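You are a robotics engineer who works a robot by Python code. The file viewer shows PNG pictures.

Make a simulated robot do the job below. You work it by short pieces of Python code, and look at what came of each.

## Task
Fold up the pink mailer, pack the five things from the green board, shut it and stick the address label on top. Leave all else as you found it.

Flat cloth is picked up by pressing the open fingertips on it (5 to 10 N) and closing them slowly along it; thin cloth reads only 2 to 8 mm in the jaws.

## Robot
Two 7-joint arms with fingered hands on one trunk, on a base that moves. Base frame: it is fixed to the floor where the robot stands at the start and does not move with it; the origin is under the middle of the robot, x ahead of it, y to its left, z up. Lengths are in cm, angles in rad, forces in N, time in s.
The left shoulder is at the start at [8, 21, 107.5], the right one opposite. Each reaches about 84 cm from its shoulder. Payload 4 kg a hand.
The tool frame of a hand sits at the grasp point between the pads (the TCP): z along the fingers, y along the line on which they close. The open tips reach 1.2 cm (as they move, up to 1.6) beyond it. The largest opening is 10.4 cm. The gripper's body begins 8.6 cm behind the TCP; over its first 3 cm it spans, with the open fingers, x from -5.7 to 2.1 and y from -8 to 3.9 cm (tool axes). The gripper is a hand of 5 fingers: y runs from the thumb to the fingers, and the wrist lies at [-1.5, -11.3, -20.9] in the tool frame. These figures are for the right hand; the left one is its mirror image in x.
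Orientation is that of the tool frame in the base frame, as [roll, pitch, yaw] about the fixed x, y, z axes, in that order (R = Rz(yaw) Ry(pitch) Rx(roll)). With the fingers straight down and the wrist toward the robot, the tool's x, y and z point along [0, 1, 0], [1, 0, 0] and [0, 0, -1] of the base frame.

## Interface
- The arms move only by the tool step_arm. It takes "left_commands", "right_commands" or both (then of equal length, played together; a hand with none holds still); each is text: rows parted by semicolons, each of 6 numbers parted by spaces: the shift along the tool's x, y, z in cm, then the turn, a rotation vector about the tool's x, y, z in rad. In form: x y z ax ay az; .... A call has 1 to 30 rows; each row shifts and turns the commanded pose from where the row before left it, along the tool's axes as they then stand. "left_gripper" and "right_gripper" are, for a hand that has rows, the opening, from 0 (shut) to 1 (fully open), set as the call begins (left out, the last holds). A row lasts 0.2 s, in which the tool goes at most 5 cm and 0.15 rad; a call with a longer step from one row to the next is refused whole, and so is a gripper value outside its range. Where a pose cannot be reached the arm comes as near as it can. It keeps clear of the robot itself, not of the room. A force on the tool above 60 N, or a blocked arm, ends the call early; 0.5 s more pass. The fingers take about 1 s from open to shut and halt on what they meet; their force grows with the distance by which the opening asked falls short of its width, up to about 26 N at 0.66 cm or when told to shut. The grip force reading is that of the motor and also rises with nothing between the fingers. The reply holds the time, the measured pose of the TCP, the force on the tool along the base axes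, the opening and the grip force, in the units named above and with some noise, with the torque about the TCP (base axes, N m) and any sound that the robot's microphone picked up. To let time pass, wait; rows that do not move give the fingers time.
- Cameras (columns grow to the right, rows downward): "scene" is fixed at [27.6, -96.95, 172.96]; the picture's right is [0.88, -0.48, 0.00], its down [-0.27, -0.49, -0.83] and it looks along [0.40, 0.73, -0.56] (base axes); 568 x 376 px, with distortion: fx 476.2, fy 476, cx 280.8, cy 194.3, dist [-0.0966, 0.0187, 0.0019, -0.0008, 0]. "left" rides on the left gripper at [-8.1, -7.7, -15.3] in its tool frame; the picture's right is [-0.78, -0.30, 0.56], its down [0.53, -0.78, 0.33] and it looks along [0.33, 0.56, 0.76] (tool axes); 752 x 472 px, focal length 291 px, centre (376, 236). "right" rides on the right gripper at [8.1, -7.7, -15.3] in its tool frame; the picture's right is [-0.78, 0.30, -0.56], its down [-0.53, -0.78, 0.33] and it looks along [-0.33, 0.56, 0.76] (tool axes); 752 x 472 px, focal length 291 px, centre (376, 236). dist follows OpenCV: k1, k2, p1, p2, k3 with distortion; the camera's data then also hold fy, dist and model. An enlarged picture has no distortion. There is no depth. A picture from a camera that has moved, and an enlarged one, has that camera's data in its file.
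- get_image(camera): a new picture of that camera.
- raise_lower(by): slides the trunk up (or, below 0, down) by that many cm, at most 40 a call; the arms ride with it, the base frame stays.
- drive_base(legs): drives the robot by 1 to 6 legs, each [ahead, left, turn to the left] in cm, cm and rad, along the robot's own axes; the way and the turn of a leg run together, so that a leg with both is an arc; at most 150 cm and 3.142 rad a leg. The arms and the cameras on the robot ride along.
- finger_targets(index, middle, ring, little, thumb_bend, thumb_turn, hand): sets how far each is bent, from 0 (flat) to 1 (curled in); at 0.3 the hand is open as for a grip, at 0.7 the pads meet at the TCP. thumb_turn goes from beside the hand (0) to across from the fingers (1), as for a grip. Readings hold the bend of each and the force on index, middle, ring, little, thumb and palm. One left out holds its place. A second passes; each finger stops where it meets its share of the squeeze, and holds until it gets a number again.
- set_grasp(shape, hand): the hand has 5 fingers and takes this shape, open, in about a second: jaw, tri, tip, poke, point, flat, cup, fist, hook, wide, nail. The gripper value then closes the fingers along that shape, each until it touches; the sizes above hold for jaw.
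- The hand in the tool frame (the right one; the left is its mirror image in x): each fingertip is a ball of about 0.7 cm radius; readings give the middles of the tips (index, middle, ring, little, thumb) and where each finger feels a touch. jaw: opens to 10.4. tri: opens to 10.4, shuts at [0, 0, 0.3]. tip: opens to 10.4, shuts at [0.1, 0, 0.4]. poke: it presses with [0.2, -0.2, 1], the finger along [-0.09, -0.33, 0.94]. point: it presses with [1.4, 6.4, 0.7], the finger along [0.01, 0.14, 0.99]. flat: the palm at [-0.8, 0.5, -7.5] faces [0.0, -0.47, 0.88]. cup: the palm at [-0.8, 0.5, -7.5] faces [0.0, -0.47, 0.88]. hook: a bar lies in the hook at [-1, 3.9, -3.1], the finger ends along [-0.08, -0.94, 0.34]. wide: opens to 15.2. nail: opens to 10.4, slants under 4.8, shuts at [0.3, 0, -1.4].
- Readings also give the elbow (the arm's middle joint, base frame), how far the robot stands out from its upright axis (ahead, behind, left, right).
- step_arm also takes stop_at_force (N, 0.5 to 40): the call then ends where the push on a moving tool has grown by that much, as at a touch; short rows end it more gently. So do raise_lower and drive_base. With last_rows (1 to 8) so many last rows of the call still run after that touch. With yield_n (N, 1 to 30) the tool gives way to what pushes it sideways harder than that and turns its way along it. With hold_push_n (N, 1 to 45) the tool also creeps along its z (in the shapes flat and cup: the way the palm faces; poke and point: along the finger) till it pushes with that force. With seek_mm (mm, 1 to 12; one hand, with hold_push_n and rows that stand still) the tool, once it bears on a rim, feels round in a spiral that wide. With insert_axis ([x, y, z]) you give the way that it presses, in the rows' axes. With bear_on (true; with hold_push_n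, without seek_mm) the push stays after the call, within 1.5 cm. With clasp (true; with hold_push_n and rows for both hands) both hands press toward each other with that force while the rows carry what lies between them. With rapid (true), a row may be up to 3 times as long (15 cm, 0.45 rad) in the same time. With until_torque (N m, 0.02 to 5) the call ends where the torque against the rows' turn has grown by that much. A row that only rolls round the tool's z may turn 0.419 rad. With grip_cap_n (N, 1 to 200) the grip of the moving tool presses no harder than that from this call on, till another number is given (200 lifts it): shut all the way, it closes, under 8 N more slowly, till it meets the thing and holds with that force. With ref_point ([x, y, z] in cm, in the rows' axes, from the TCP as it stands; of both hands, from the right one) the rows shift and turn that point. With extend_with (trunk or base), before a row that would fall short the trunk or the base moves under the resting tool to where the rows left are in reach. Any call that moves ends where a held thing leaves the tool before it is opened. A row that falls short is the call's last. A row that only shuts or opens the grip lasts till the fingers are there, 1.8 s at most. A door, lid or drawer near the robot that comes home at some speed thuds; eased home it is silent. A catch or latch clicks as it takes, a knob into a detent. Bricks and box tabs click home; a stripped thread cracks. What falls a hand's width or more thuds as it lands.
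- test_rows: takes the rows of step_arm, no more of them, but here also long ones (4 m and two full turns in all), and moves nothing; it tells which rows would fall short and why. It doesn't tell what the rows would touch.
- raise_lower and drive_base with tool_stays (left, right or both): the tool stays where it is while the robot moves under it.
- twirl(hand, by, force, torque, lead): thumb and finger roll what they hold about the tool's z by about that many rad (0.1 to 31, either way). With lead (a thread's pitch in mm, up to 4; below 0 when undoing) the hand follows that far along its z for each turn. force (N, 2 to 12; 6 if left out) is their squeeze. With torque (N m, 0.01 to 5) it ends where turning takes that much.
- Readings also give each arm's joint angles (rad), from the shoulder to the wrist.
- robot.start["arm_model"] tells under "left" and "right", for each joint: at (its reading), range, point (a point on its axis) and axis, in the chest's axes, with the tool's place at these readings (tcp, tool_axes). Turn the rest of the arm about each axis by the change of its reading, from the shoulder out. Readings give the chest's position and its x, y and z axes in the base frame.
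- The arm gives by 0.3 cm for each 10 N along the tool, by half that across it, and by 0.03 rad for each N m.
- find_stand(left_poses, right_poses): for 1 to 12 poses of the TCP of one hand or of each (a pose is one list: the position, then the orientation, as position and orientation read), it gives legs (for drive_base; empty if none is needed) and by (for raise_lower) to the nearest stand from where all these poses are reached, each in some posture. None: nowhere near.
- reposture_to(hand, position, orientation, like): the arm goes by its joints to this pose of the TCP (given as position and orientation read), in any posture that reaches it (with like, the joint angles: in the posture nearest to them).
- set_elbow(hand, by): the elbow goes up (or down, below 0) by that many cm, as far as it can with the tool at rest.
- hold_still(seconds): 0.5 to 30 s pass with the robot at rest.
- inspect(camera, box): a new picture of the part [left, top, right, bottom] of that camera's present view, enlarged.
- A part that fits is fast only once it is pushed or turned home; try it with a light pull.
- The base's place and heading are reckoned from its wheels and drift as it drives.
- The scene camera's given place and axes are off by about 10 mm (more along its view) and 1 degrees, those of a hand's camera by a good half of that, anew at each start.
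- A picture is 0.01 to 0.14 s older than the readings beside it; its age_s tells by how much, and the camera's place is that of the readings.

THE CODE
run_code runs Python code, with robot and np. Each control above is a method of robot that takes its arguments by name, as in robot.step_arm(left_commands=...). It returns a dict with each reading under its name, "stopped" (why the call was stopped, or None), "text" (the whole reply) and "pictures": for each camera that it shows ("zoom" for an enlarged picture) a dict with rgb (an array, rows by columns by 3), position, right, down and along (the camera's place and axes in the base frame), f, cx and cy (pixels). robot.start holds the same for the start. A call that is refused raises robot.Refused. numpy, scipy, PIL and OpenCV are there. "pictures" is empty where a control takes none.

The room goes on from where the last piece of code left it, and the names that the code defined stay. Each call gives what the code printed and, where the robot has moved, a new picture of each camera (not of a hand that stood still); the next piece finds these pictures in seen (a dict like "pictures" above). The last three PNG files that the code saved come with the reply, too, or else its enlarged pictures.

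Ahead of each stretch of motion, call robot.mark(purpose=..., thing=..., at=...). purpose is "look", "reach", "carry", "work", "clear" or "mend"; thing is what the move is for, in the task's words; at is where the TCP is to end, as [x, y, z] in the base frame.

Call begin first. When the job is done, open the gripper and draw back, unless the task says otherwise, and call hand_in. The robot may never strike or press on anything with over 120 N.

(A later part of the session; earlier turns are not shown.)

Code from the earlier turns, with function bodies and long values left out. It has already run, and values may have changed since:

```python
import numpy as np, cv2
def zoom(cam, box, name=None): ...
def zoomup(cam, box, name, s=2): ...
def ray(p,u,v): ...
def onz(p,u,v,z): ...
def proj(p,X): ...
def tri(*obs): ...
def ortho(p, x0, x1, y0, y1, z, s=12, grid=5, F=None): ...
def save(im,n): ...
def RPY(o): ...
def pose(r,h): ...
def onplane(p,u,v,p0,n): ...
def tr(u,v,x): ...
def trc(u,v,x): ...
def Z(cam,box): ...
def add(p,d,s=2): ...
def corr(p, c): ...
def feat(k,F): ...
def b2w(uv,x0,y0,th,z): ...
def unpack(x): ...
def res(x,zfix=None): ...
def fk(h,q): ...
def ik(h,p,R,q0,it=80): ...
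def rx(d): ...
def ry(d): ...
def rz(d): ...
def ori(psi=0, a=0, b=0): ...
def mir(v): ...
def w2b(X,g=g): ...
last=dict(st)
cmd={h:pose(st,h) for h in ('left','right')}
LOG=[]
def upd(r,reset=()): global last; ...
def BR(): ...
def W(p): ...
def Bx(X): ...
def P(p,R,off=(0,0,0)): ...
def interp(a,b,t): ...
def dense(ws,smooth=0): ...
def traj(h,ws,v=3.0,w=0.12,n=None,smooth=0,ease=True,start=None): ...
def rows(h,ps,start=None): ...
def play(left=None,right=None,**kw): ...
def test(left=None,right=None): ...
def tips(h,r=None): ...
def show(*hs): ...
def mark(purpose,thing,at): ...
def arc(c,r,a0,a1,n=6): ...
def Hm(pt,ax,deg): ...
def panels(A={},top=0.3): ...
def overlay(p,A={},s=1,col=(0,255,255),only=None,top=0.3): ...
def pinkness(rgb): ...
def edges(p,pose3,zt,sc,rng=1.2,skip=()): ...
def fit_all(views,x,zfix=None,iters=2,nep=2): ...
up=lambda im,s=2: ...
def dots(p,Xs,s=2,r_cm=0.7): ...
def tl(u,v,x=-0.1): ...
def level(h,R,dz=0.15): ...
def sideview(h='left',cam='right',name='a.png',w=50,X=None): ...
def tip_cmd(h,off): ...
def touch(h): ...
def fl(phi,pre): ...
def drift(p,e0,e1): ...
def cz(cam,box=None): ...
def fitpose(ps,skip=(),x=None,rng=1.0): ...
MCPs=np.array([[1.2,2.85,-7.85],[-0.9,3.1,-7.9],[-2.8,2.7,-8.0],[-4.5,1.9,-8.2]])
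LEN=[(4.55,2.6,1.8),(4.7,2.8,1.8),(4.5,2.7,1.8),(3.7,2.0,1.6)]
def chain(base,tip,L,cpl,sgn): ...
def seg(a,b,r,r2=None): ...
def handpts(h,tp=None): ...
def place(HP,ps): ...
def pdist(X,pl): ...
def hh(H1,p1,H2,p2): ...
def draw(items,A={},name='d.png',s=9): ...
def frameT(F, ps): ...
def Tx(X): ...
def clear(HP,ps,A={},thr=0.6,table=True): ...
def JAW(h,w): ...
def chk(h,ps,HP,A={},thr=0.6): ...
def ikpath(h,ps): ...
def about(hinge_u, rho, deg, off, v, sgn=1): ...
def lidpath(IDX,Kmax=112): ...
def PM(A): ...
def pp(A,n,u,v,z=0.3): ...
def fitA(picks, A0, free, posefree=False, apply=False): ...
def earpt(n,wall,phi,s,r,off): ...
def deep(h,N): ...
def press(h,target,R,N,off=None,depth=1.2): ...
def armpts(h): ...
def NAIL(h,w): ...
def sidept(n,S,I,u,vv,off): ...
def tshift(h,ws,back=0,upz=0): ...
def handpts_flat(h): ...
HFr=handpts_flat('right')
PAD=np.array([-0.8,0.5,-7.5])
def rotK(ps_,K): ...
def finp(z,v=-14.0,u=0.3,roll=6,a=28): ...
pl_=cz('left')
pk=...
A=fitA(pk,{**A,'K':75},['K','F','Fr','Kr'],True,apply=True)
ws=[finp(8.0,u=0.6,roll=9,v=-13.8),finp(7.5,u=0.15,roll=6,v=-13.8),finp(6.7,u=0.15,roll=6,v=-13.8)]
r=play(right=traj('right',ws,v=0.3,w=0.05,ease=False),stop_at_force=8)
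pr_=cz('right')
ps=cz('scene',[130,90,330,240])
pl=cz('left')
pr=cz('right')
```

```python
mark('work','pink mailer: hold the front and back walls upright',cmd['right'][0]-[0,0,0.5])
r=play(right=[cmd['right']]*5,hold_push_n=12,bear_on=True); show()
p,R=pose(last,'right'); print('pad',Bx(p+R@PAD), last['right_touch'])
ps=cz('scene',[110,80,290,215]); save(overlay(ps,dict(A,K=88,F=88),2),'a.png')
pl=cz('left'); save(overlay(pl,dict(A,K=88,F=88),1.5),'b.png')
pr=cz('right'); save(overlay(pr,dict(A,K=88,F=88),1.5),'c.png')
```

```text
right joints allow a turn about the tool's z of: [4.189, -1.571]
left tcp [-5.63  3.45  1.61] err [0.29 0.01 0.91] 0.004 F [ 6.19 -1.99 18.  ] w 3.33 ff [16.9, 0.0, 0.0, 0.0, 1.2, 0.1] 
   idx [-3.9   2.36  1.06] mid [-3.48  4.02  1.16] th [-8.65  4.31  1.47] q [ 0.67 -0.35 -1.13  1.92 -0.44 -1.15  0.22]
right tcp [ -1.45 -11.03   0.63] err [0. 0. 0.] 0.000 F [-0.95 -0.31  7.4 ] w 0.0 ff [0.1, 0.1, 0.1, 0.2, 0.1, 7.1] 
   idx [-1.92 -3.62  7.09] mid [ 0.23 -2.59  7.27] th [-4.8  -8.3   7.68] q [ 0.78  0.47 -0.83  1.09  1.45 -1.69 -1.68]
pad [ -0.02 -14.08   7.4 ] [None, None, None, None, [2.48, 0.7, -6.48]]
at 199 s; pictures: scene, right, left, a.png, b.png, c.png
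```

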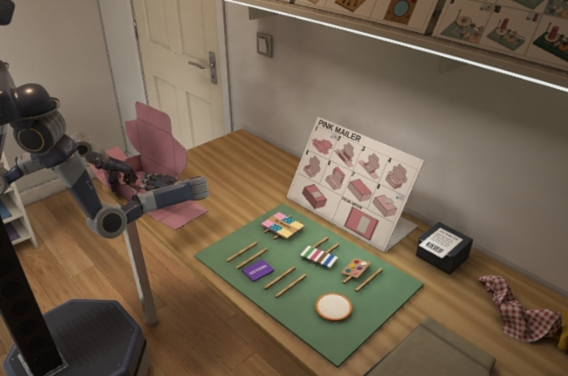

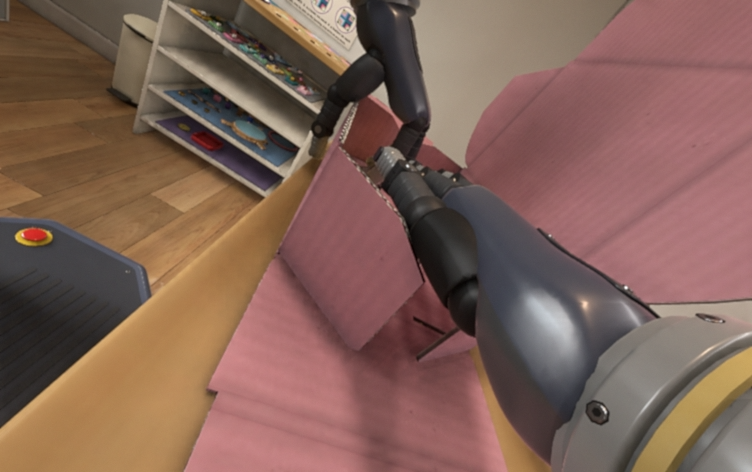

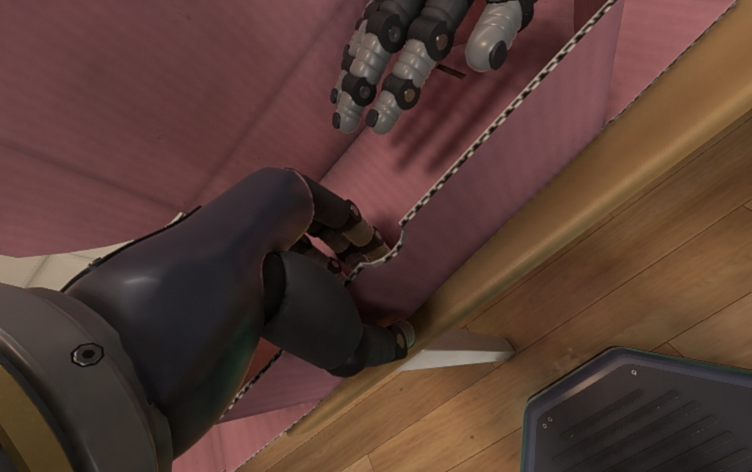

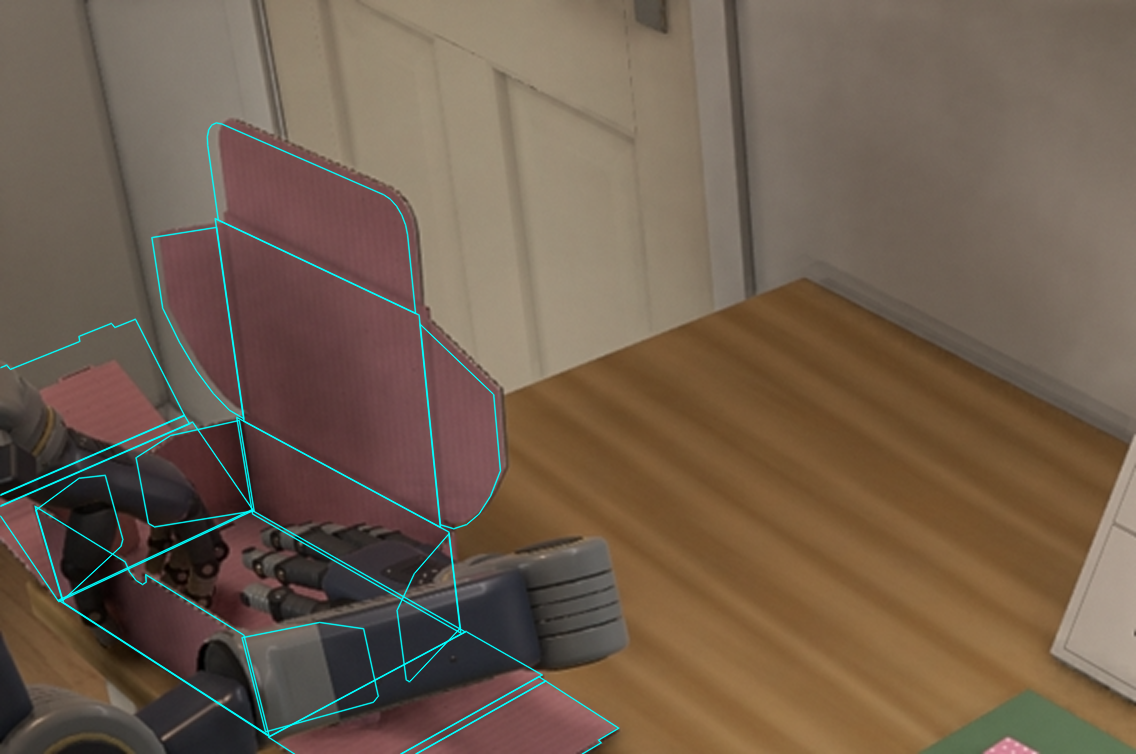

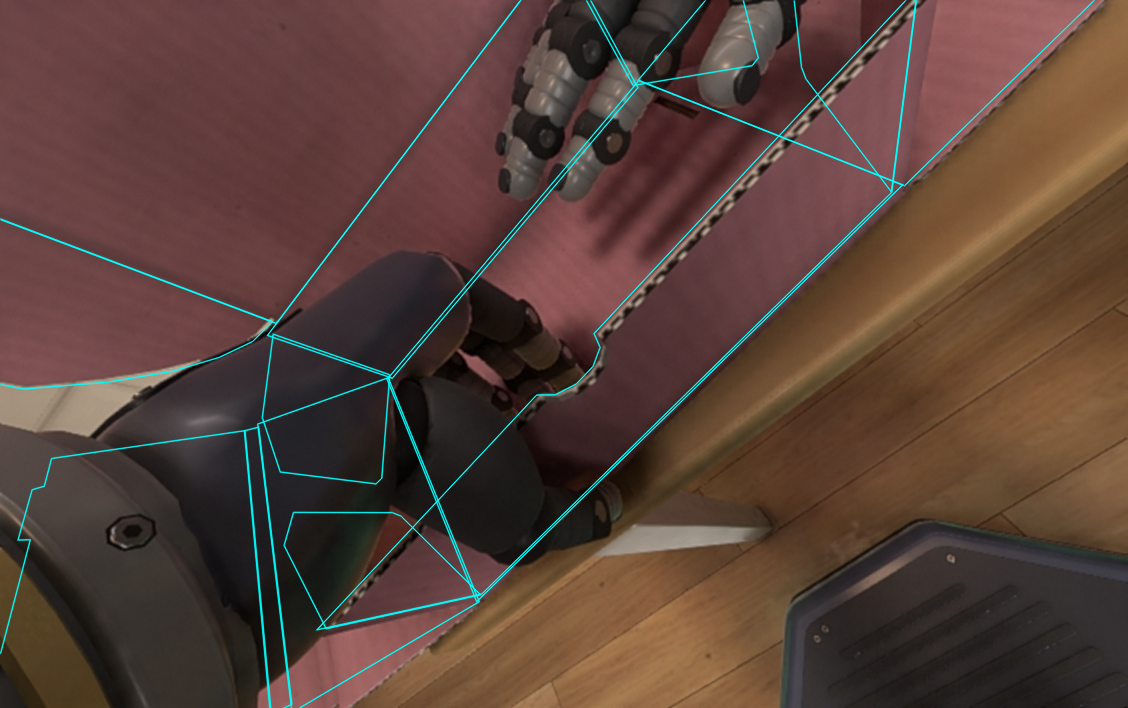

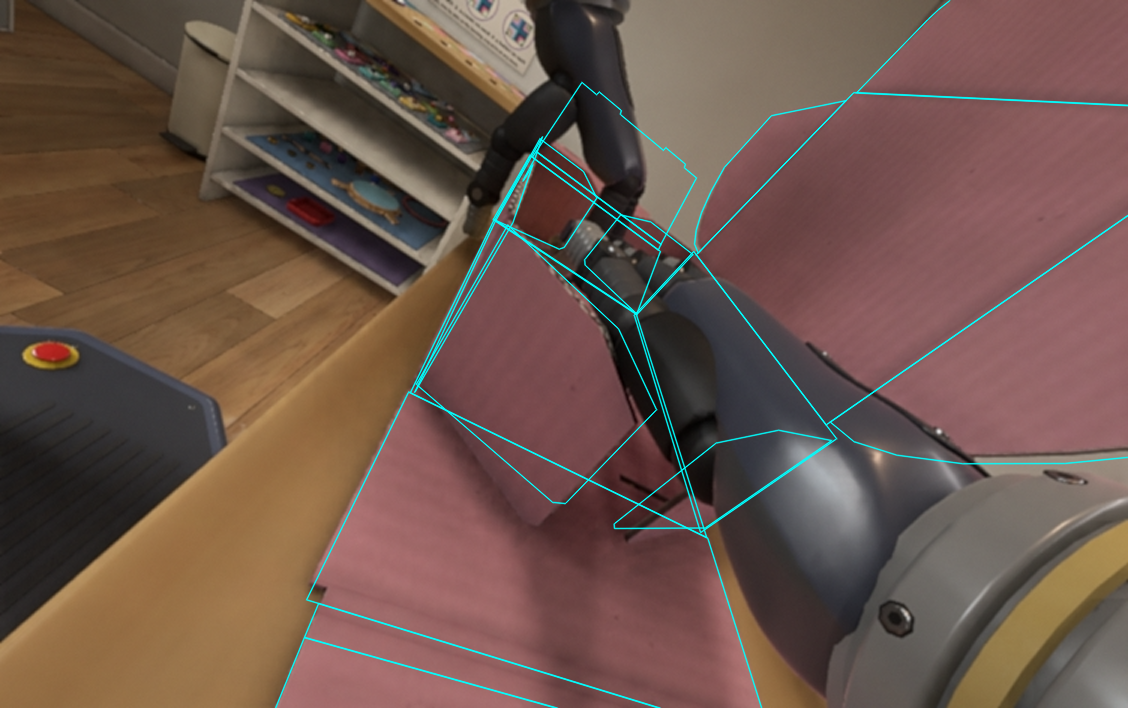

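```python
z1=cz('right',[270,120,510,390]); save(z1['rgb'],'a.png'); print(z1['rgb'].shape)
z2=cz('left',[420,0,660,150]); save(z2['rgb'],'b.png')
print(last['text'][:2000])
print(Bx(pr['position']),Bx(pl['position']))
```

```text
(472, 752, 3)
time: 198.7
left_position: [47.95, 54.55, 79.59]
left_orientation: [-3.104, 0.009, 1.623]
left_ft_force: [6.5, 0.1, 18.0]
left_mean force: [4.76, 0.43, 17.41]
left_still pressing with: 18
left_wrist_torque: [-0.11, -0.5, 0.03]
left_width: 3.33
left_gripper_force: 0.8
left_shape: jaw
left_bend: [0.6, 0.6, 0.67, 0.67, 0.54, 1.0]
left_finger forces: [16.9, 0.0, 0.0, 0.0, 1.2, 0.1]
left_fingertips: [[-0.57, 1.98, 0.48], [1.14, 1.93, 0.37], [2.77, 1.21, -0.06], [4.28, 1.41, -1.18], [0.02, -3.14, 0.26]]
left_touch: [[-1.03, 2.0, 1.25], -, -, -, [-0.43, -2.67, -6.08]]
left_joint angles: [0.667, -0.354, -1.134, 1.916, -0.443, -1.154, 0.223]
left_elbow: [8.28, 59.48, 93.33]
right_position: [56.54, 42.17, 78.61]
right_orientation: [2.658, -0.093, -2.815]
right_ft_force: [-0.8, -0.6, 7.4]
right_mean force: [1.58, -0.72, 8.64]
right_still pressing with: 12
right_wrist_torque: [-0.02, -0.43, -0.06]
right_width: 0.0
right_gripper_force: 0.0
right_shape: flat
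right_bend: [0.0, 0.0, 0.0, 0.0, 0.73, 0.0]
right_finger forces: [0.1, 0.1, 0.1, 0.2, 0.1, 7.1]
right_fingertips: [[1.06, 9.53, -2.21], [-1.07, 10.62, -2.07], [-3.16, 9.8, -2.39], [-5.49, 7.62, -3.58], [3.98, 5.54, -4.67]]
right_joint angles: [0.778, 0.466, -0.827, 1.093, 1.445, -1.688, -1.682]
right_elbow: [35.84, 18.39, 94.02]
right joints allow a turn about the tool's z of: [4.189, -1.571]
trunk travel left (down, up): [-59.1, 24.9]
robot x, y, heading: [13.82, 44.8, 0.23]
stands out: [50.1, 27.0, 30.0, 36.7]
chest position: [13.9, 44.76, 121.48]
chest axes: [[0.9739, 0.2269, -0.0004], [-0.2269, 0.9739, 0.0007], [0.0005, -0.0006, 1.0]]
(h)
[ -8.63 -24.84  11.64] [-14.57  -2.23  16.92]
at 199 s; pictures: a.png, b.png
```

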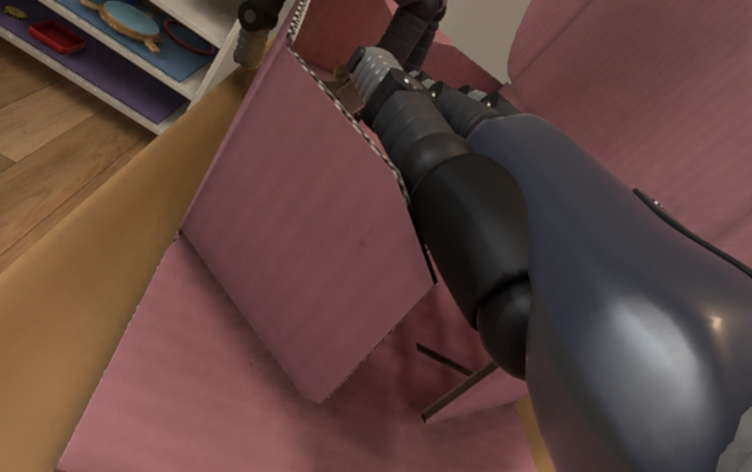

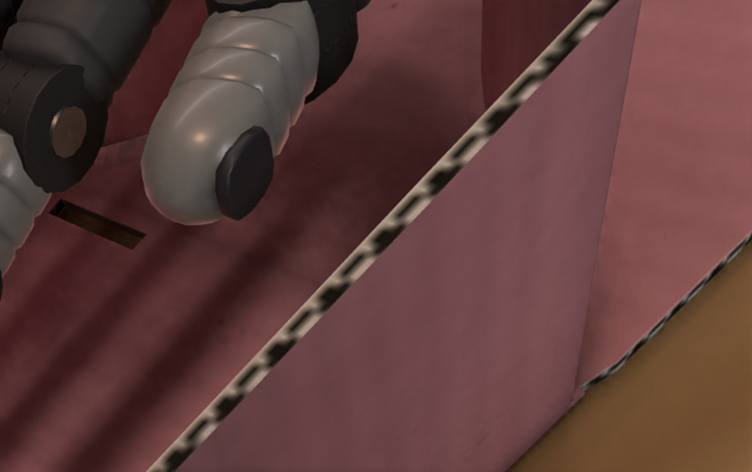

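```python
picks=[(z1,1,'Fr',-15.08,-11.55,290,45),(z1,1,'Fr',-13.48,-18.66,437,283),(z1,1,'Fr',-8.1,-18.6,319,402),(z1,1,'Fr',-7.92,-11.55,181,232),(z1,1,'Fr',-14.74,-16.18,407,195),
 (z1,1,'Kr',8.1,-18.6,424,420),
 (z2,1,'Sr',-7.72,-11.85,585,392),
 (pr,1.5,'Sr',-7.72,-19.5,309,584),(pr,1.5,'Ir',-7.42,-20.2,304,622),
 (pl,1.5,'F',-15.28,-1.14,601,333),(pl,1.5,'F',-15.28,1.14,543,397),(pl,1.5,'F',-15.28,11.55,322,632),
 (ps,2,'Ir',7.04,-27.59,617,727),(ps,2,'Dr',27.11,-17.44,503,389),(ps,2,'Dr',21.92,-17.46,506,466),(ps,2,'L',30.16,-10.7,427,310),(ps,2,'Dl',27.11,17.44,155,236)]
A2=fitA(picks,dict(A,K=86,Dr=0),['F','Fr','K','Kr','Dl','Dr'],posefree=True)
save(overlay(z1,A2,1),'a.png')
for nm,pt in (('Fr',(-14.74,-16.18)),('Kr',(14.74,-16.18))): print(nm,pp(A2,nm,*pt,0.15))
p,R=pose(last,'right'); print([Bx(p+R@np.array(x)) for x in ([1.2,-3.3,-10],[3.2,0.6,-8.2],[3.98,5.54,-4.67],[2.48,0.7,-6.48])])
```

```text
{'F': 89.8, 'Fr': 54.4, 'K': 85.6, 'Kr': 59.1, 'Dl': 8.9, 'Dr': -1.0} [-0.25  0.14  0.46] res cm [0.22 0.21 0.08 0.23 0.31 0.1  0.15 0.29 0.24 0.23 0.21 0.23 0.07 0.04 0.03 0.03 0.11]
Fr [ -3.91 -14.24   7.26]
Kr [  4.23 -13.93   7.52]
[array([ -1.97, -18.61,   8.03]), array([ -3.94, -14.32,   8.43]), array([-4.8 , -8.3 ,  7.68]), array([ -3.36, -13.43,   6.9 ])]
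at 199 s; pictures: a.png
```

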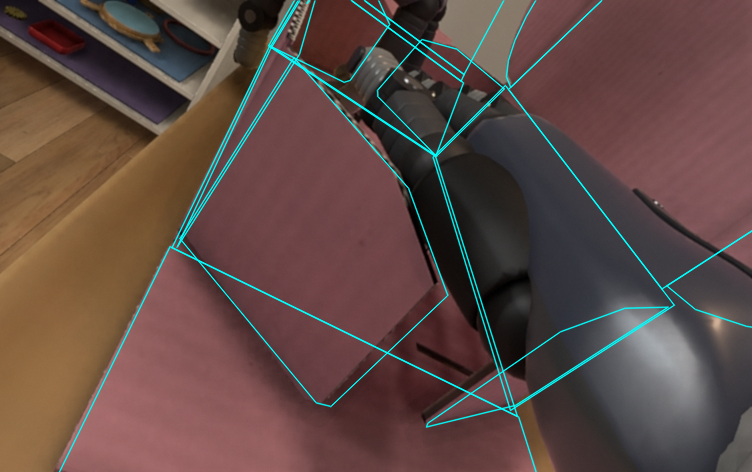

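```python
A=fitA(picks,dict(A,K=86,Dr=0),['F','Fr','K','Kr','Dl','Dr'],posefree=True,apply=True)
print(MCPs,LEN)
p,R=pose(last,'right'); tp=np.array(last['right_fingertips'])
for i in range(4):
    J=chain(MCPs[i],tp[i],np.array(LEN[i]),(1,0.7),-1); print(i,[Bx(p+R@j) for j in J])
print(tips('right'), Bx(p+R@PAD))
for e in (55,60,65): print(e,pp({'F':90,'Fr':e},'Fr',-14.74,-16.18,.15),pp({'K':88,'Kr':e},'Kr',14.74,-16.18,.15))
z3=cz('scene',[135,160,195,200]); save(z3['rgb'],'a.png')
z4=cz('left',[310,0,560,157]); save(z4['rgb'],'b.png')
# project my thumb/little model
im=z1['rgb'].copy()
for X in ([1.2,-3.3,-10],[3.2,0.6,-8.2],[3.98,5.54,-4.67],[2.48,0.7,-6.48],[0.3,-3.1,-9.7]):
    uv=proj(z1,p+R@np.array(X))[0]; cv2.circle(im,tuple(map(int,uv)),4,(0,255,255),-1)
save(im,'c.png')
```

```text
{'F': 89.8, 'Fr': 54.4, 'K': 85.6, 'Kr': 59.1, 'Dl': 8.9, 'Dr': -1.0} [-0.25  0.14  0.46] res cm [0.22 0.21 0.08 0.23 0.31 0.1  0.15 0.29 0.24 0.23 0.21 0.23 0.07 0.04 0.03 0.03 0.11]
[[ 1.2   2.85 -7.85]
 [-0.9   3.1  -7.9 ]
 [-2.8   2.7  -8.  ]
 [-4.5   1.9  -8.2 ]] [(4.55, 2.6, 1.8), (4.7, 2.8, 1.8), (4.5, 2.7, 1.8), (3.7, 2.0, 1.6)]
0 [array([ -1.74, -12.29,   8.98]), array([-1.64, -7.74,  8.9 ]), array([-1.66, -5.28,  8.04]), array([-1.71, -3.75,  7.09])]
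1 [array([  0.37, -12.1 ,   8.95]), array([ 0.42, -7.48,  8.12]), array([ 0.44, -4.72,  7.63]), array([ 0.46, -2.74,  7.27])]
2 [array([  2.25, -12.52,   8.67]), array([ 2.39, -8.1 ,  7.83]), array([ 2.47, -5.44,  7.33]), array([ 2.52, -3.63,  6.98])]
3 [array([  3.92, -13.33,   8.32]), array([ 4.38, -9.71,  7.56]), array([ 4.63, -7.75,  7.14]), array([ 4.83, -6.13,  6.8 ])]
[[-1.71 -3.75  7.09]
 [ 0.46 -2.74  7.27]
 [ 2.52 -3.63  6.98]
 [ 4.83 -6.13  6.8 ]
 [-4.62 -8.4   7.68]] [  0.11 -14.22   7.4 ]
55 [ -3.86 -14.21   7.24] [  4.11 -14.21   7.37]
60 [ -3.64 -13.87   7.24] [  3.89 -13.87   7.38]
65 [ -3.45 -13.51   7.24] [  3.7  -13.51   7.38]
at 199 s; pictures: a.png, b.png, c.png
```

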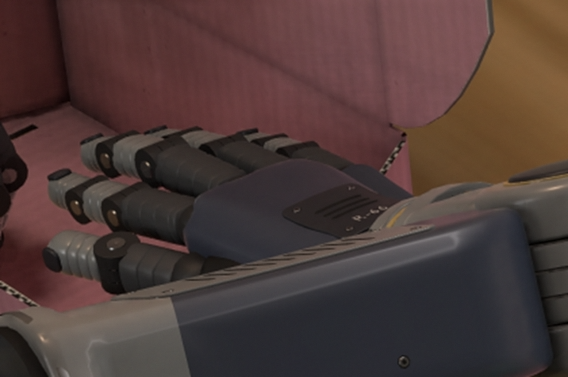

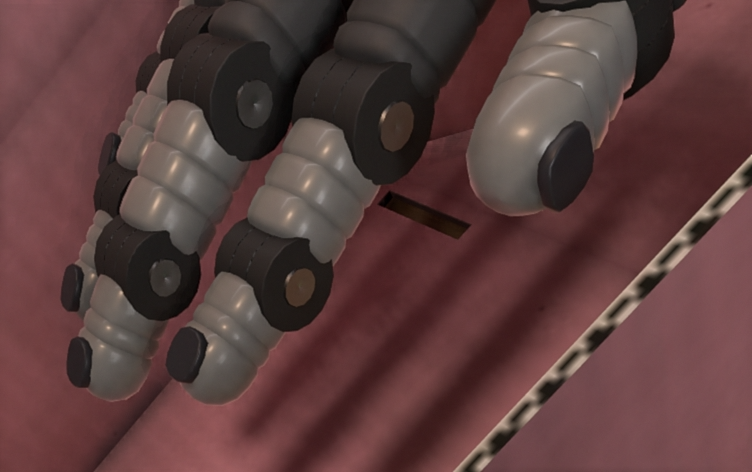

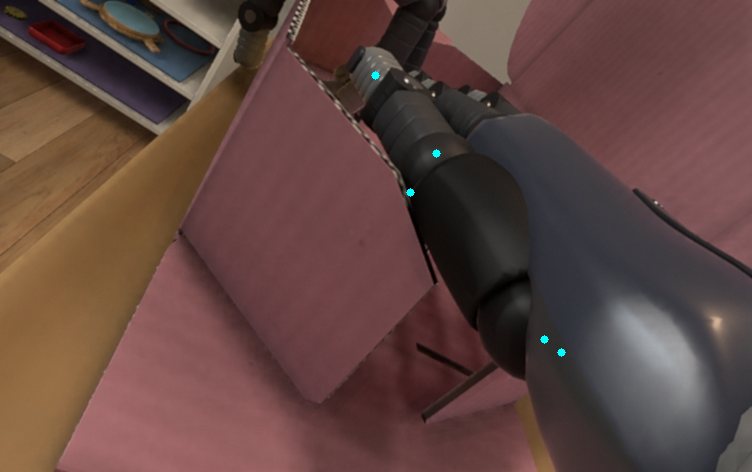

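```python
cmd['right']=pose(last,'right'); p0,Rw0=cmd['right']
piv=W([4.3,-14.0,7.5])
def rollabout(ps_,deg,piv,shift=(0,0,0)):
    Q=BR()@ry(deg)@BR().T
    return (piv+Q@(ps_[0]-piv)+BR()@np.array(shift,float),Q@ps_[1])
t1=rollabout(cmd['right'],8.5,piv,(0,0,0.1))
print('thumb after',Bx(t1[0]+t1[1]@np.array(last['right_fingertips'][4])))
tr=traj('right',[t1],v=0.6,w=0.04); print(len(tr)); test(right=tr)
mark('mend','pink mailer: lay the hand across both right ears',t1[0])
r=play(right=tr); upd(robot.set_grasp(shape='cup',hand='right')); show(); print(last['right_fingertips']); print(tips('right'))
z1=cz('right',[270,120,510,390]); save(z1['rgb'],'a.png')
z3=cz('scene',[135,160,195,200]); save(z3['rgb'],'b.png')
```

```text
thumb after [-4.49 -8.4   9.1 ]
5
right_commands every row is in reach
right fingertips at the last pose, as now bent (base frame): [[53.8, 49.0, 85.6], [55.5, 50.8, 85.3], [57.7, 50.6, 84.8], [60.6, 48.9, 84.2], [52.5, 43.9, 86.7]]
right joints allow a turn about the tool's z of: [2.967, -1.571]
left tcp [-5.37  3.36  1.61] err [0.27 0.01 0.91] 0.005 F [ 6.46 -1.82 17.5 ] w 3.37 ff [16.6, 0.0, 0.0, 0.1, 1.0, 0.0] 
   idx [-3.65  2.26  1.06] mid [-3.22  3.92  1.16] th [-8.39  4.25  1.47] q [ 0.67 -0.35 -1.13  1.92 -0.44 -1.16  0.22]
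right tcp [ -2.27 -11.18   1.37] err [-0.01 -0.01 -0.26] 0.015 F [-2.45 -1.27 10.3 ] w 5.99 ff [0.0, 0.1, 0.1, 0.6, 0.5, 8.6] 
   idx [-2.47 -3.78  8.71] mid [ 0.55 -2.6   8.11] th [-6.23 -8.95  7.67] q [ 0.76  0.49 -0.82  1.07  1.46 -1.73 -1.55]
[[2.0, 9.83, -2.82], [-1.06, 10.97, -2.34], [-3.72, 10.13, -2.85], [-6.08, 7.67, -3.99], [5.33, 4.33, -3.62]]
[[-2.47 -3.78  8.71]
 [ 0.55 -2.6   8.11]
 [ 3.14 -3.63  7.56]
 [ 5.36 -6.37  6.9 ]
 [-6.23 -8.95  7.67]]
at 202 s; pictures: scene, right, a.png, b.png
```

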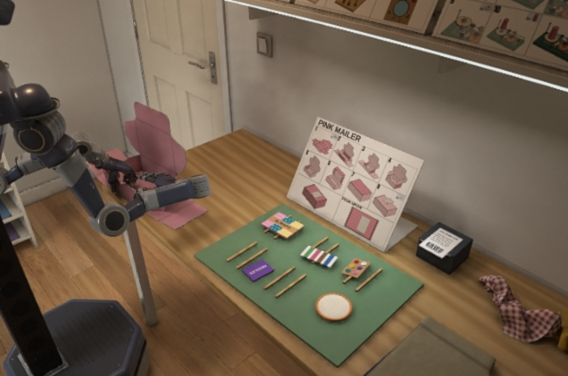

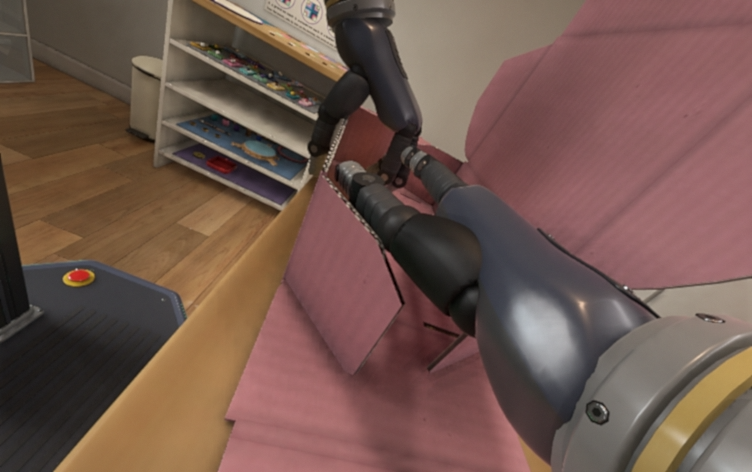

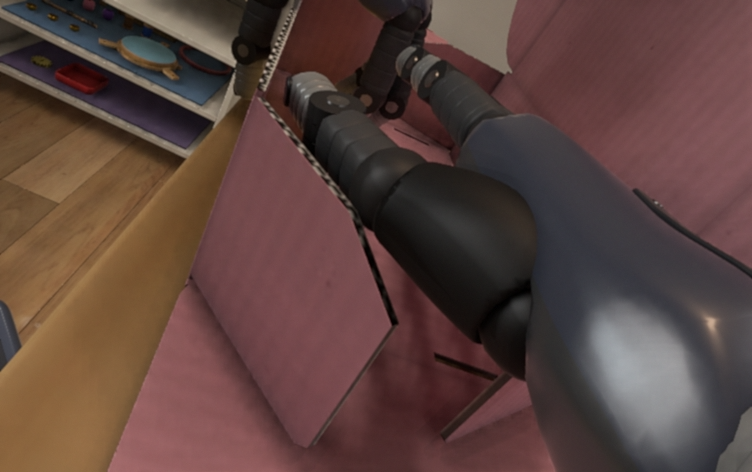

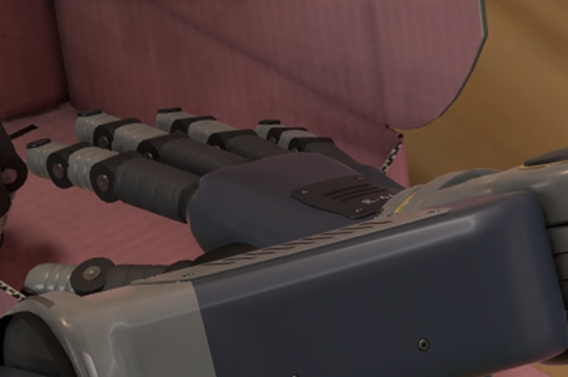

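```python
print(last['right_bend'],last['right_touch'],last['right_wrist_torque'])
p,R=pose(last,'right'); F=np.array(last['right_ft_force']); T=np.array(last['right_wrist_torque'])*100
r0=np.cross(F,T)/(F@F); Fb=F@BR(); X=Bx(p+r0); X=X+Fb*(7.4-X[2])/Fb[2]; print('contact',X)
pr=cz('right'); pl=cz('left'); ps=cz('scene',[110,80,290,215])
picks=[(z1,1,'Fr',-15.08,-11.55,260,95),(z1,1,'Fr',-13.48,-18.66,395,322),(z1,1,'Fr',-8.1,-18.6,308,447),(z1,1,'Fr',-7.92,-11.55,190,279),(z1,1,'Fr',-14.74,-16.18,355,216),
 (z1,1,'Kr',8.1,-18.6,444,438),(pr,1,'Sr',-7.72,-19.5,225,420)]
A2=fitA(picks,A,['F','Fr','Kr'],posefree=False)
save(overlay(z1,A2,1),'a.png'); save(overlay(ps,A2,2),'b.png'); save(overlay(pl,A2,1.5),'c.png')
```

```text
[0.0, 0.0, 0.0, 0.0, 0.74, 0.2] [None, None, None, [-5.03, 1.46, -7.71], [3.69, -0.74, -6.49]] [0.12, -0.73, -0.2]
contact [  3.46 -13.31   7.4 ]
{'F': 89.1, 'Fr': 41.5, 'Kr': 56.1} [0. 0. 0.] res cm [0.04 0.1  0.09 0.24 0.11 0.08 0.1 ]
at 202 s; pictures: a.png, b.png, c.png
```

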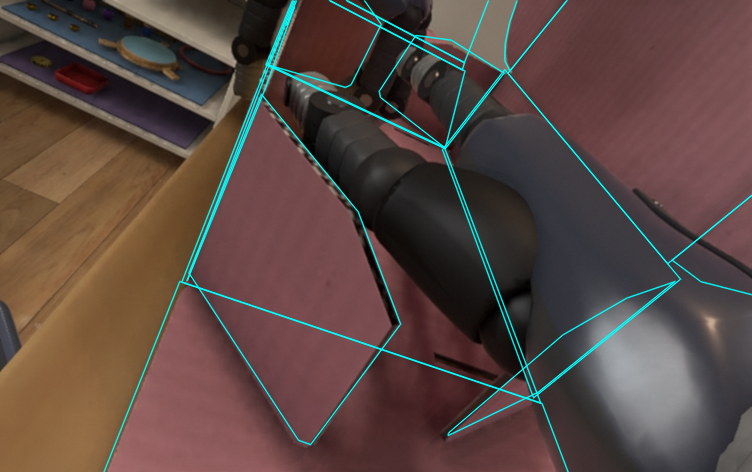

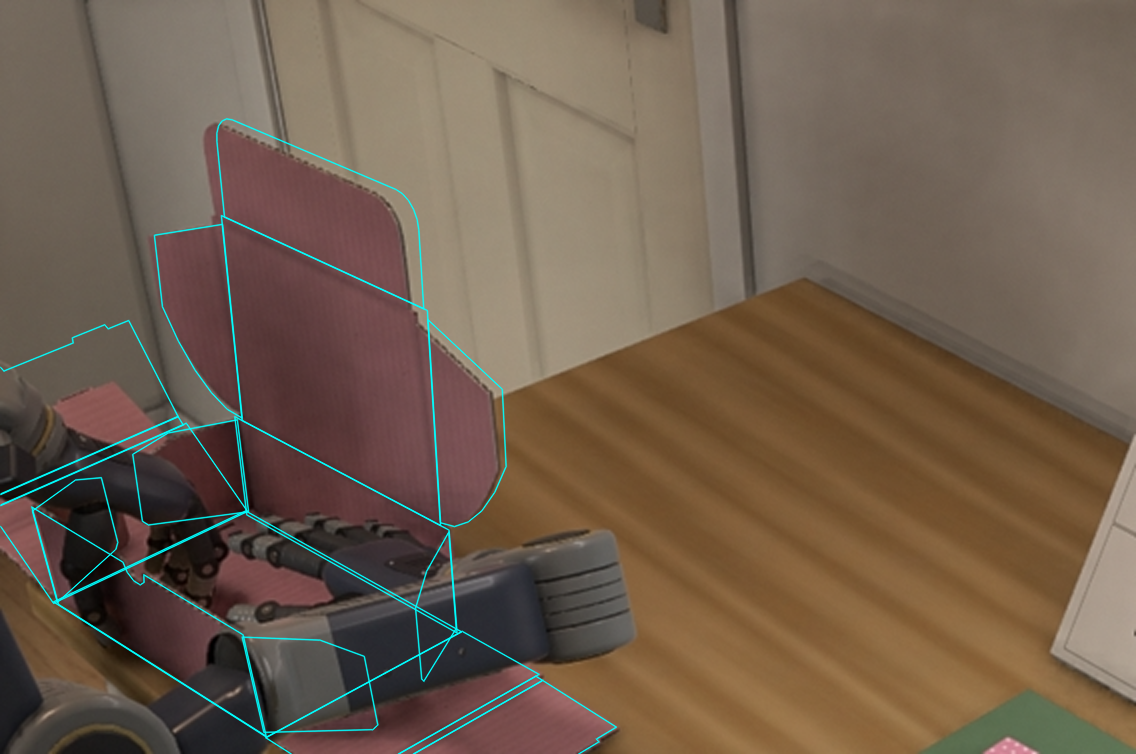

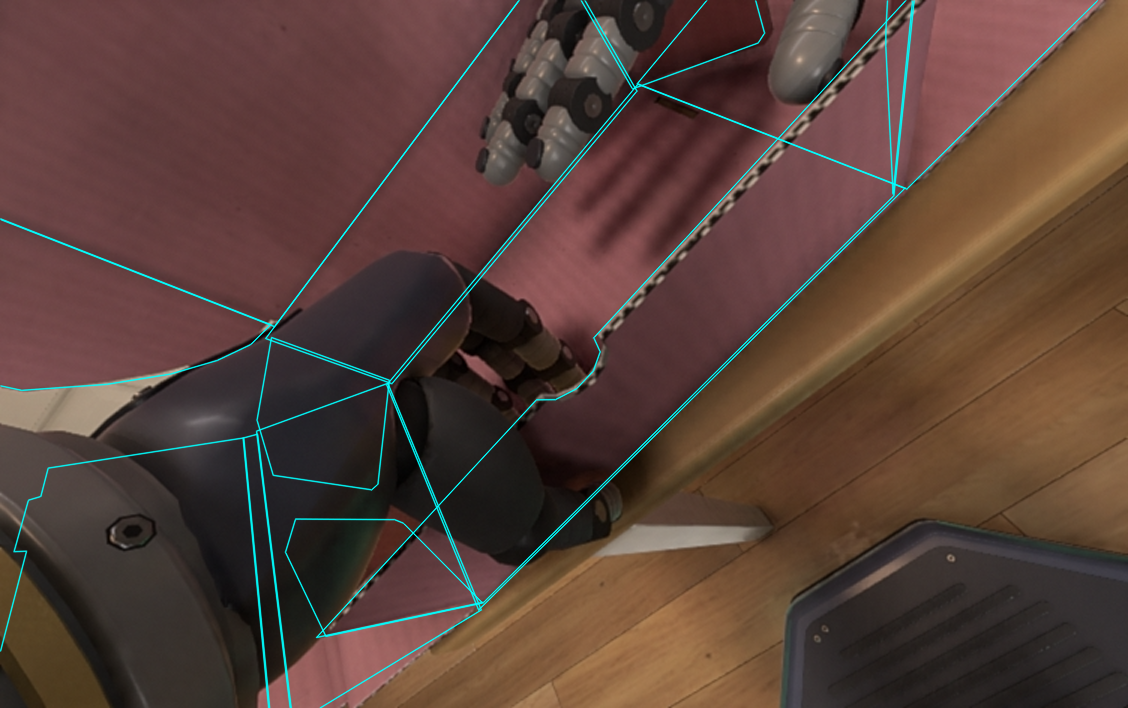

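```python
A.update(A2); A['K']=88.5
mark('reach','pink mailer: thumb onto the front wall',pose(last,'right')[0])
upd(robot.finger_targets(thumb_bend=0.48,thumb_turn=0.0,hand='right')); show(); print(last['right_fingertips'],last['right_bend']); print(tips('right'))
z1=cz('right',[230,90,530,390]); save(overlay(z1,A,1),'a.png')
z4=cz('left',[450,0,700,157]); save(z4['rgb'],'b.png')
```

```text
left tcp [-5.51  3.29  1.54] err [ 0.13 -0.06  0.84] 0.012 F [-5.54 -0.72 17.7 ] w 3.55 ff [16.5, 0.0, 0.0, 0.1, 11.3, 0.1] 
   idx [-3.71  2.19  0.96] mid [-3.36  3.85  1.1 ] th [-8.8   4.14  1.37] q [ 0.65 -0.37 -1.12  1.92 -0.46 -1.14  0.22]
right tcp [ -1.9  -11.03   1.6 ] err [ 0.35  0.13 -0.03] 0.026 F [ 9.27  2.6  10.7 ] w 7.8 ff [0.0, 0.1, 0.1, 0.6, 11.1, 8.8] 
   idx [-1.92 -3.58  8.89] mid [ 1.12 -2.45  8.26] th [ -7.55 -10.85   8.03] q [ 0.75  0.49 -0.82  1.07  1.46 -1.72 -1.53]
[[2.0, 9.83, -2.82], [-1.06, 10.97, -2.34], [-3.79, 10.11, -2.78], [-6.67, 7.61, -4.01], [7.02, 2.23, -4.36]] [0.0, 0.0, 0.0, 0.0, 0.83, 0.19]
[[ -1.92  -3.58   8.89]
 [  1.12  -2.45   8.26]
 [  3.73  -3.51   7.6 ]
 [  6.42  -6.39   6.87]
 [ -7.55 -10.85   8.03]]
at 203 s; pictures: scene, right, a.png, b.png
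```

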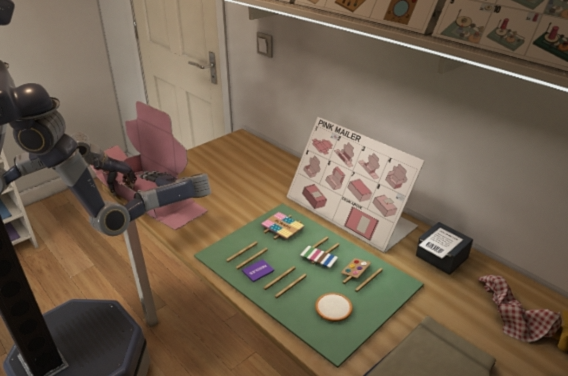

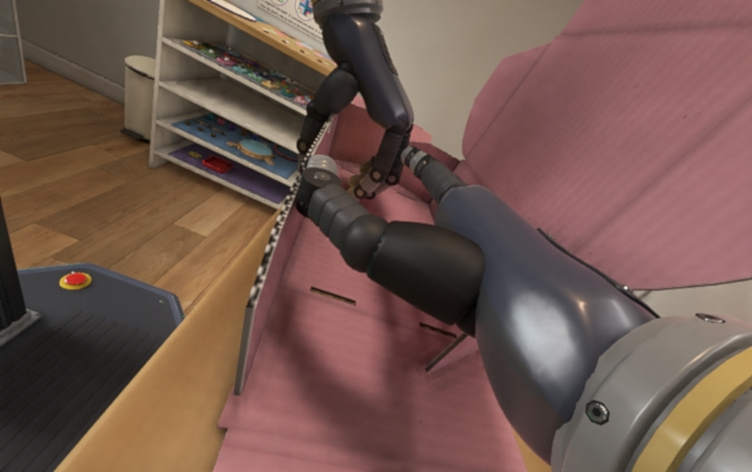

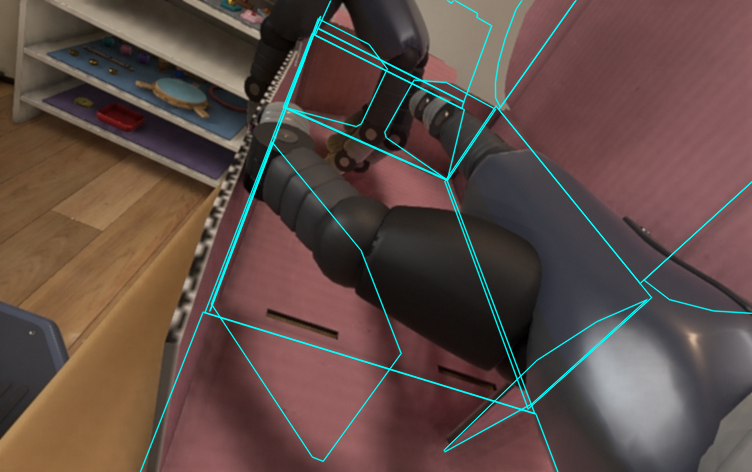

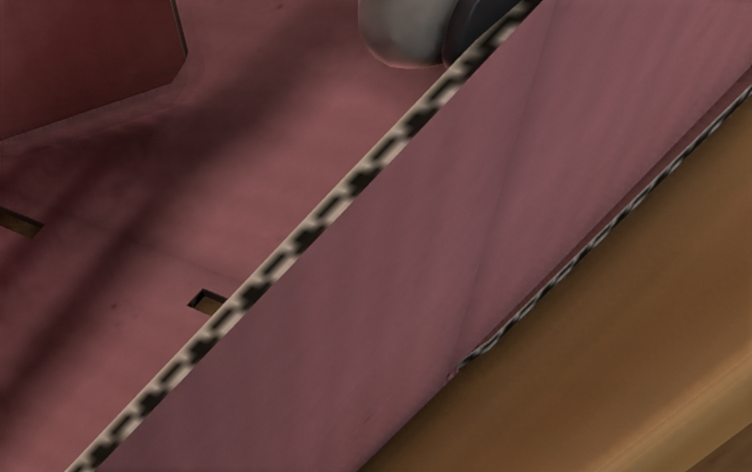

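```python
mark('mend','pink mailer: thumb onto the front wall',pose(last,'right')[0])
upd(robot.finger_targets(thumb_bend=0.68,thumb_turn=0.0,hand='right')); show(); print(last['right_fingertips'],last['right_bend']); print(tips('right'))
z1=cz('right',[230,90,530,390]); save(overlay(z1,A,1),'a.png')
z4=cz('left',[450,0,700,157]); save(z4['rgb'],'b.png')
```

```text
left tcp [-5.41  3.36  1.72] err [0.23 0.01 1.02] 0.004 F [ 4.12 -1.54 17.7 ] w 3.36 ff [15.4, 0.0, 0.0, 0.1, 1.7, 0.0] 
   idx [-3.93  2.4   1.25] mid [-3.26  3.92  1.26] th [-8.39  4.25  1.55] q [ 0.67 -0.35 -1.13  1.92 -0.44 -1.16  0.22]
right tcp [ -2.41 -11.4    1.39] err [-0.16 -0.24 -0.24] 0.006 F [-1.09 -1.    9.  ] w 10.21 ff [0.0, 0.0, 0.0, 0.5, 1.3, 7.4] 
   idx [-2.61 -4.02  8.74] mid [ 0.4  -2.82  8.13] th [ -9.86 -13.07   9.55] q [ 0.75  0.5  -0.82  1.06  1.46 -1.74 -1.55]
[[2.0, 9.83, -2.82], [-1.06, 10.97, -2.34], [-3.79, 10.11, -2.78], [-6.67, 7.61, -4.01], [9.14, 1.34, -6.29]] [0.0, 0.0, 0.0, 0.0, 0.4, 0.13]
[[ -2.61  -4.02   8.74]
 [  0.4   -2.82   8.13]
 [  3.04  -3.81   7.48]
 [  5.79  -6.63   6.72]
 [ -9.86 -13.07   9.55]]
at 204 s; pictures: scene, right, a.png, b.png
```

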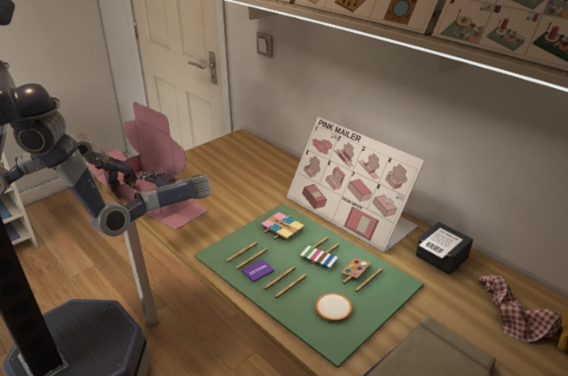

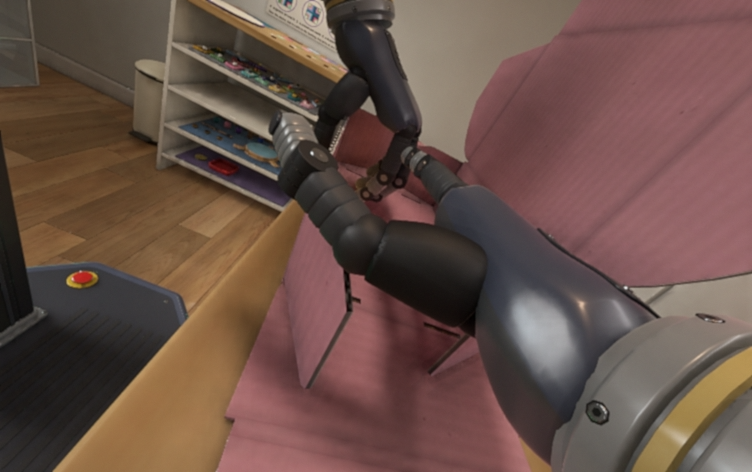

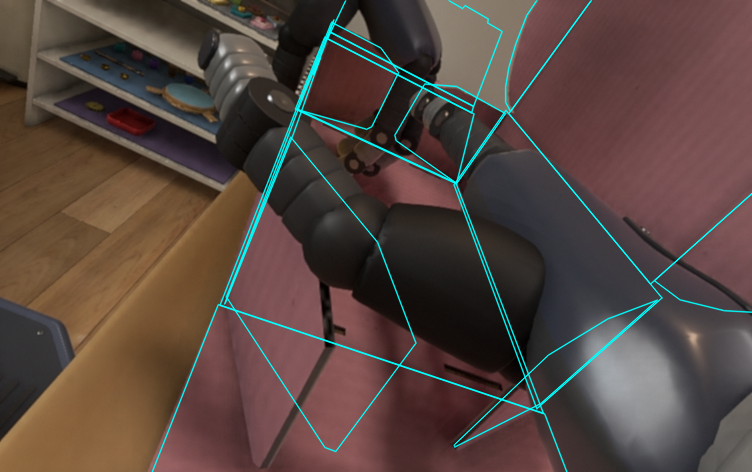

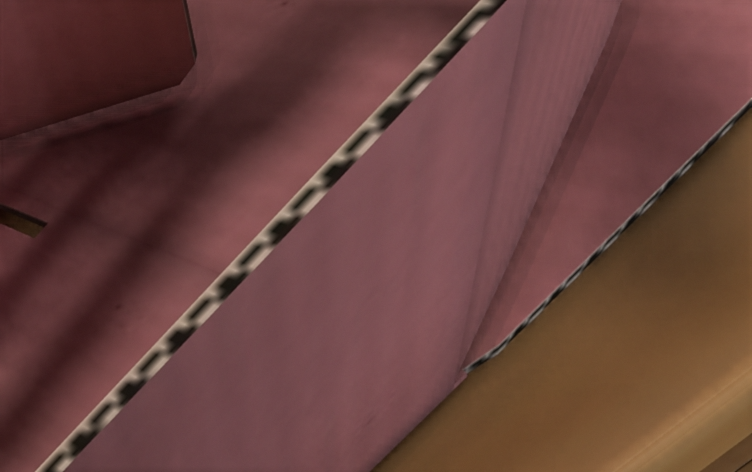

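```python
upd(robot.hold_still(seconds=0.5)); show(); print(last['right_fingertips'],last['right_bend'],last['right_touch']); print(tips('right'))
p,R=pose(last,'right'); print([None if t is None else Bx(p+R@np.array(t)) for t in last['right_touch']])
z1=cz('right',[230,90,530,390]); save(z1['rgb'],'a.png')
z3=cz('scene',[125,165,185,205]); save(z3['rgb'],'b.png')
```

```text
left tcp [-5.41  3.37  1.72] err [0.23 0.02 1.02] 0.004 F [ 3.84 -1.76 17.  ] w 3.35 ff [15.7, 0.0, 0.0, 0.1, 1.5, 0.0] 
   idx [-3.93  2.41  1.25] mid [-3.26  3.93  1.26] th [-8.39  4.26  1.55] q [ 0.67 -0.35 -1.13  1.92 -0.44 -1.16  0.22]
right tcp [ -2.42 -11.39   1.41] err [-0.16 -0.23 -0.22] 0.006 F [-0.95 -2.42 10.5 ] w 9.79 ff [0.0, 0.0, 0.0, 0.3, 3.9, 6.1] 
   idx [-2.59 -3.99  8.75] mid [ 0.42 -2.8   8.13] th [ -9.55 -12.85   9.46] q [ 0.75  0.5  -0.82  1.06  1.46 -1.74 -1.55]
[[2.0, 9.83, -2.82], [-1.06, 10.97, -2.34], [-3.79, 10.11, -2.78], [-6.67, 7.61, -4.01], [8.82, 1.48, -6.15]] [0.0, 0.0, 0.0, 0.0, 0.39, 0.15] [None, None, None, [-5.16, 1.48, -7.67], [4.79, -2.03, -6.6]]
[[ -2.59  -3.99   8.75]
 [  0.42  -2.8    8.13]
 [  3.06  -3.8    7.47]
 [  5.8   -6.62   6.72]
 [ -9.55 -12.85   9.46]]
[None, None, None, array([  4.34, -13.73,   7.45]), array([ -5.97, -16.21,   7.3 ])]
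at 205 s; pictures: scene, a.png, b.png
```

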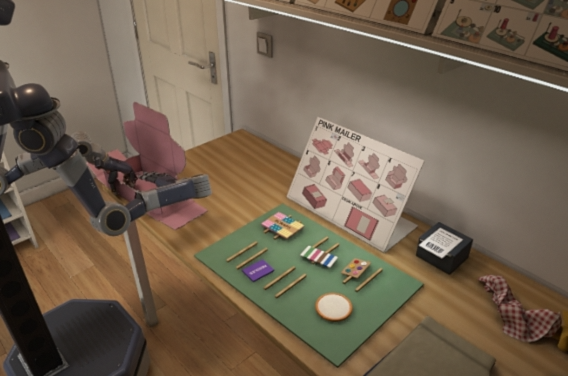

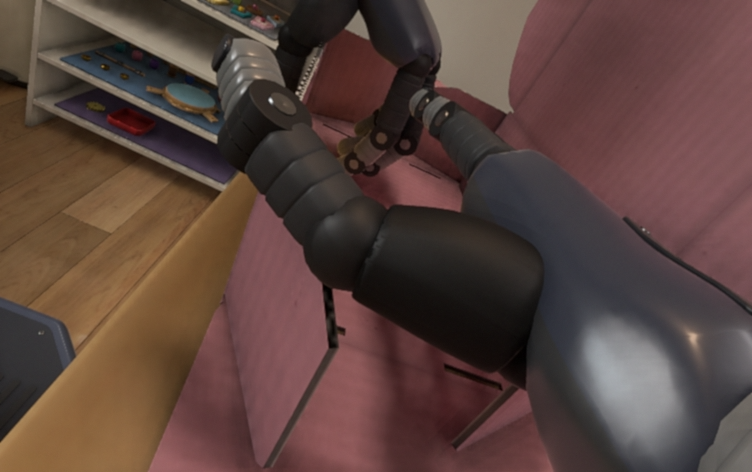

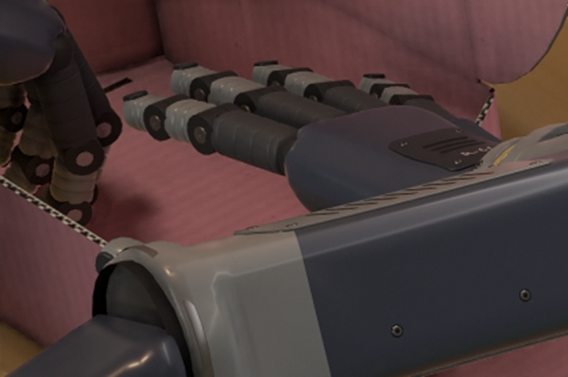

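```python
mark('work','pink mailer: hold the front and back walls upright',pose(last,'right')[0]-[0,0,0.3])
r=play(right=[cmd['right']]*6,hold_push_n=16,bear_on=True); show()
def touches(h):
    p,R=pose(last,h); return [None if t is None else Bx(p+R@np.array(t)) for t in (LOG[-1].get(h+'_touch') or [])]
print(tips('right')[4],touches('right'),last['right_bend'])
z1=cz('right',[230,90,530,390]); save(overlay(z1,dict(A,Fr=20),1),'a.png')
ps=cz('scene',[90,80,270,215]); save(overlay(ps,dict(A,Fr=20,Sl=28),2),'b.png')
pl=cz('left'); save(overlay(pl,dict(A,Fr=20,Sl=28),1.5),'c.png')
```

```text
right joints allow a turn about the tool's z of: [4.189, -1.571]
left tcp [-5.42  3.37  1.71] err [0.22 0.03 1.01] 0.004 F [ 4.79 -1.45 17.3 ] w 3.36 ff [16.1, 0.0, 0.1, 0.0, 1.5, 0.0] 
   idx [-3.94  2.41  1.24] mid [-3.27  3.93  1.25] th [-8.5   4.1   1.53] q [ 0.67 -0.35 -1.13  1.92 -0.44 -1.16  0.22]
right tcp [ -2.37 -11.18   1.22] err [0. 0. 0.] 0.000 F [-0.28 -5.09 14.8 ] w 9.82 ff [0.0, 0.1, 0.0, 0.5, 7.1, 9.0] 
   idx [-2.59 -3.8   8.57] mid [ 0.42 -2.59  7.95] th [ -9.39 -12.73   9.37] q [ 0.75  0.49 -0.82  1.06  1.46 -1.74 -1.55]
[ -9.39 -12.73   9.37] [None, None, None, array([  4.34, -13.45,   7.3 ]), array([ -5.97, -15.95,   7.1 ])] [0.0, 0.0, 0.0, 0.0, 0.38, 0.14]
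at 206 s; pictures: scene, a.png, b.png, c.png
```

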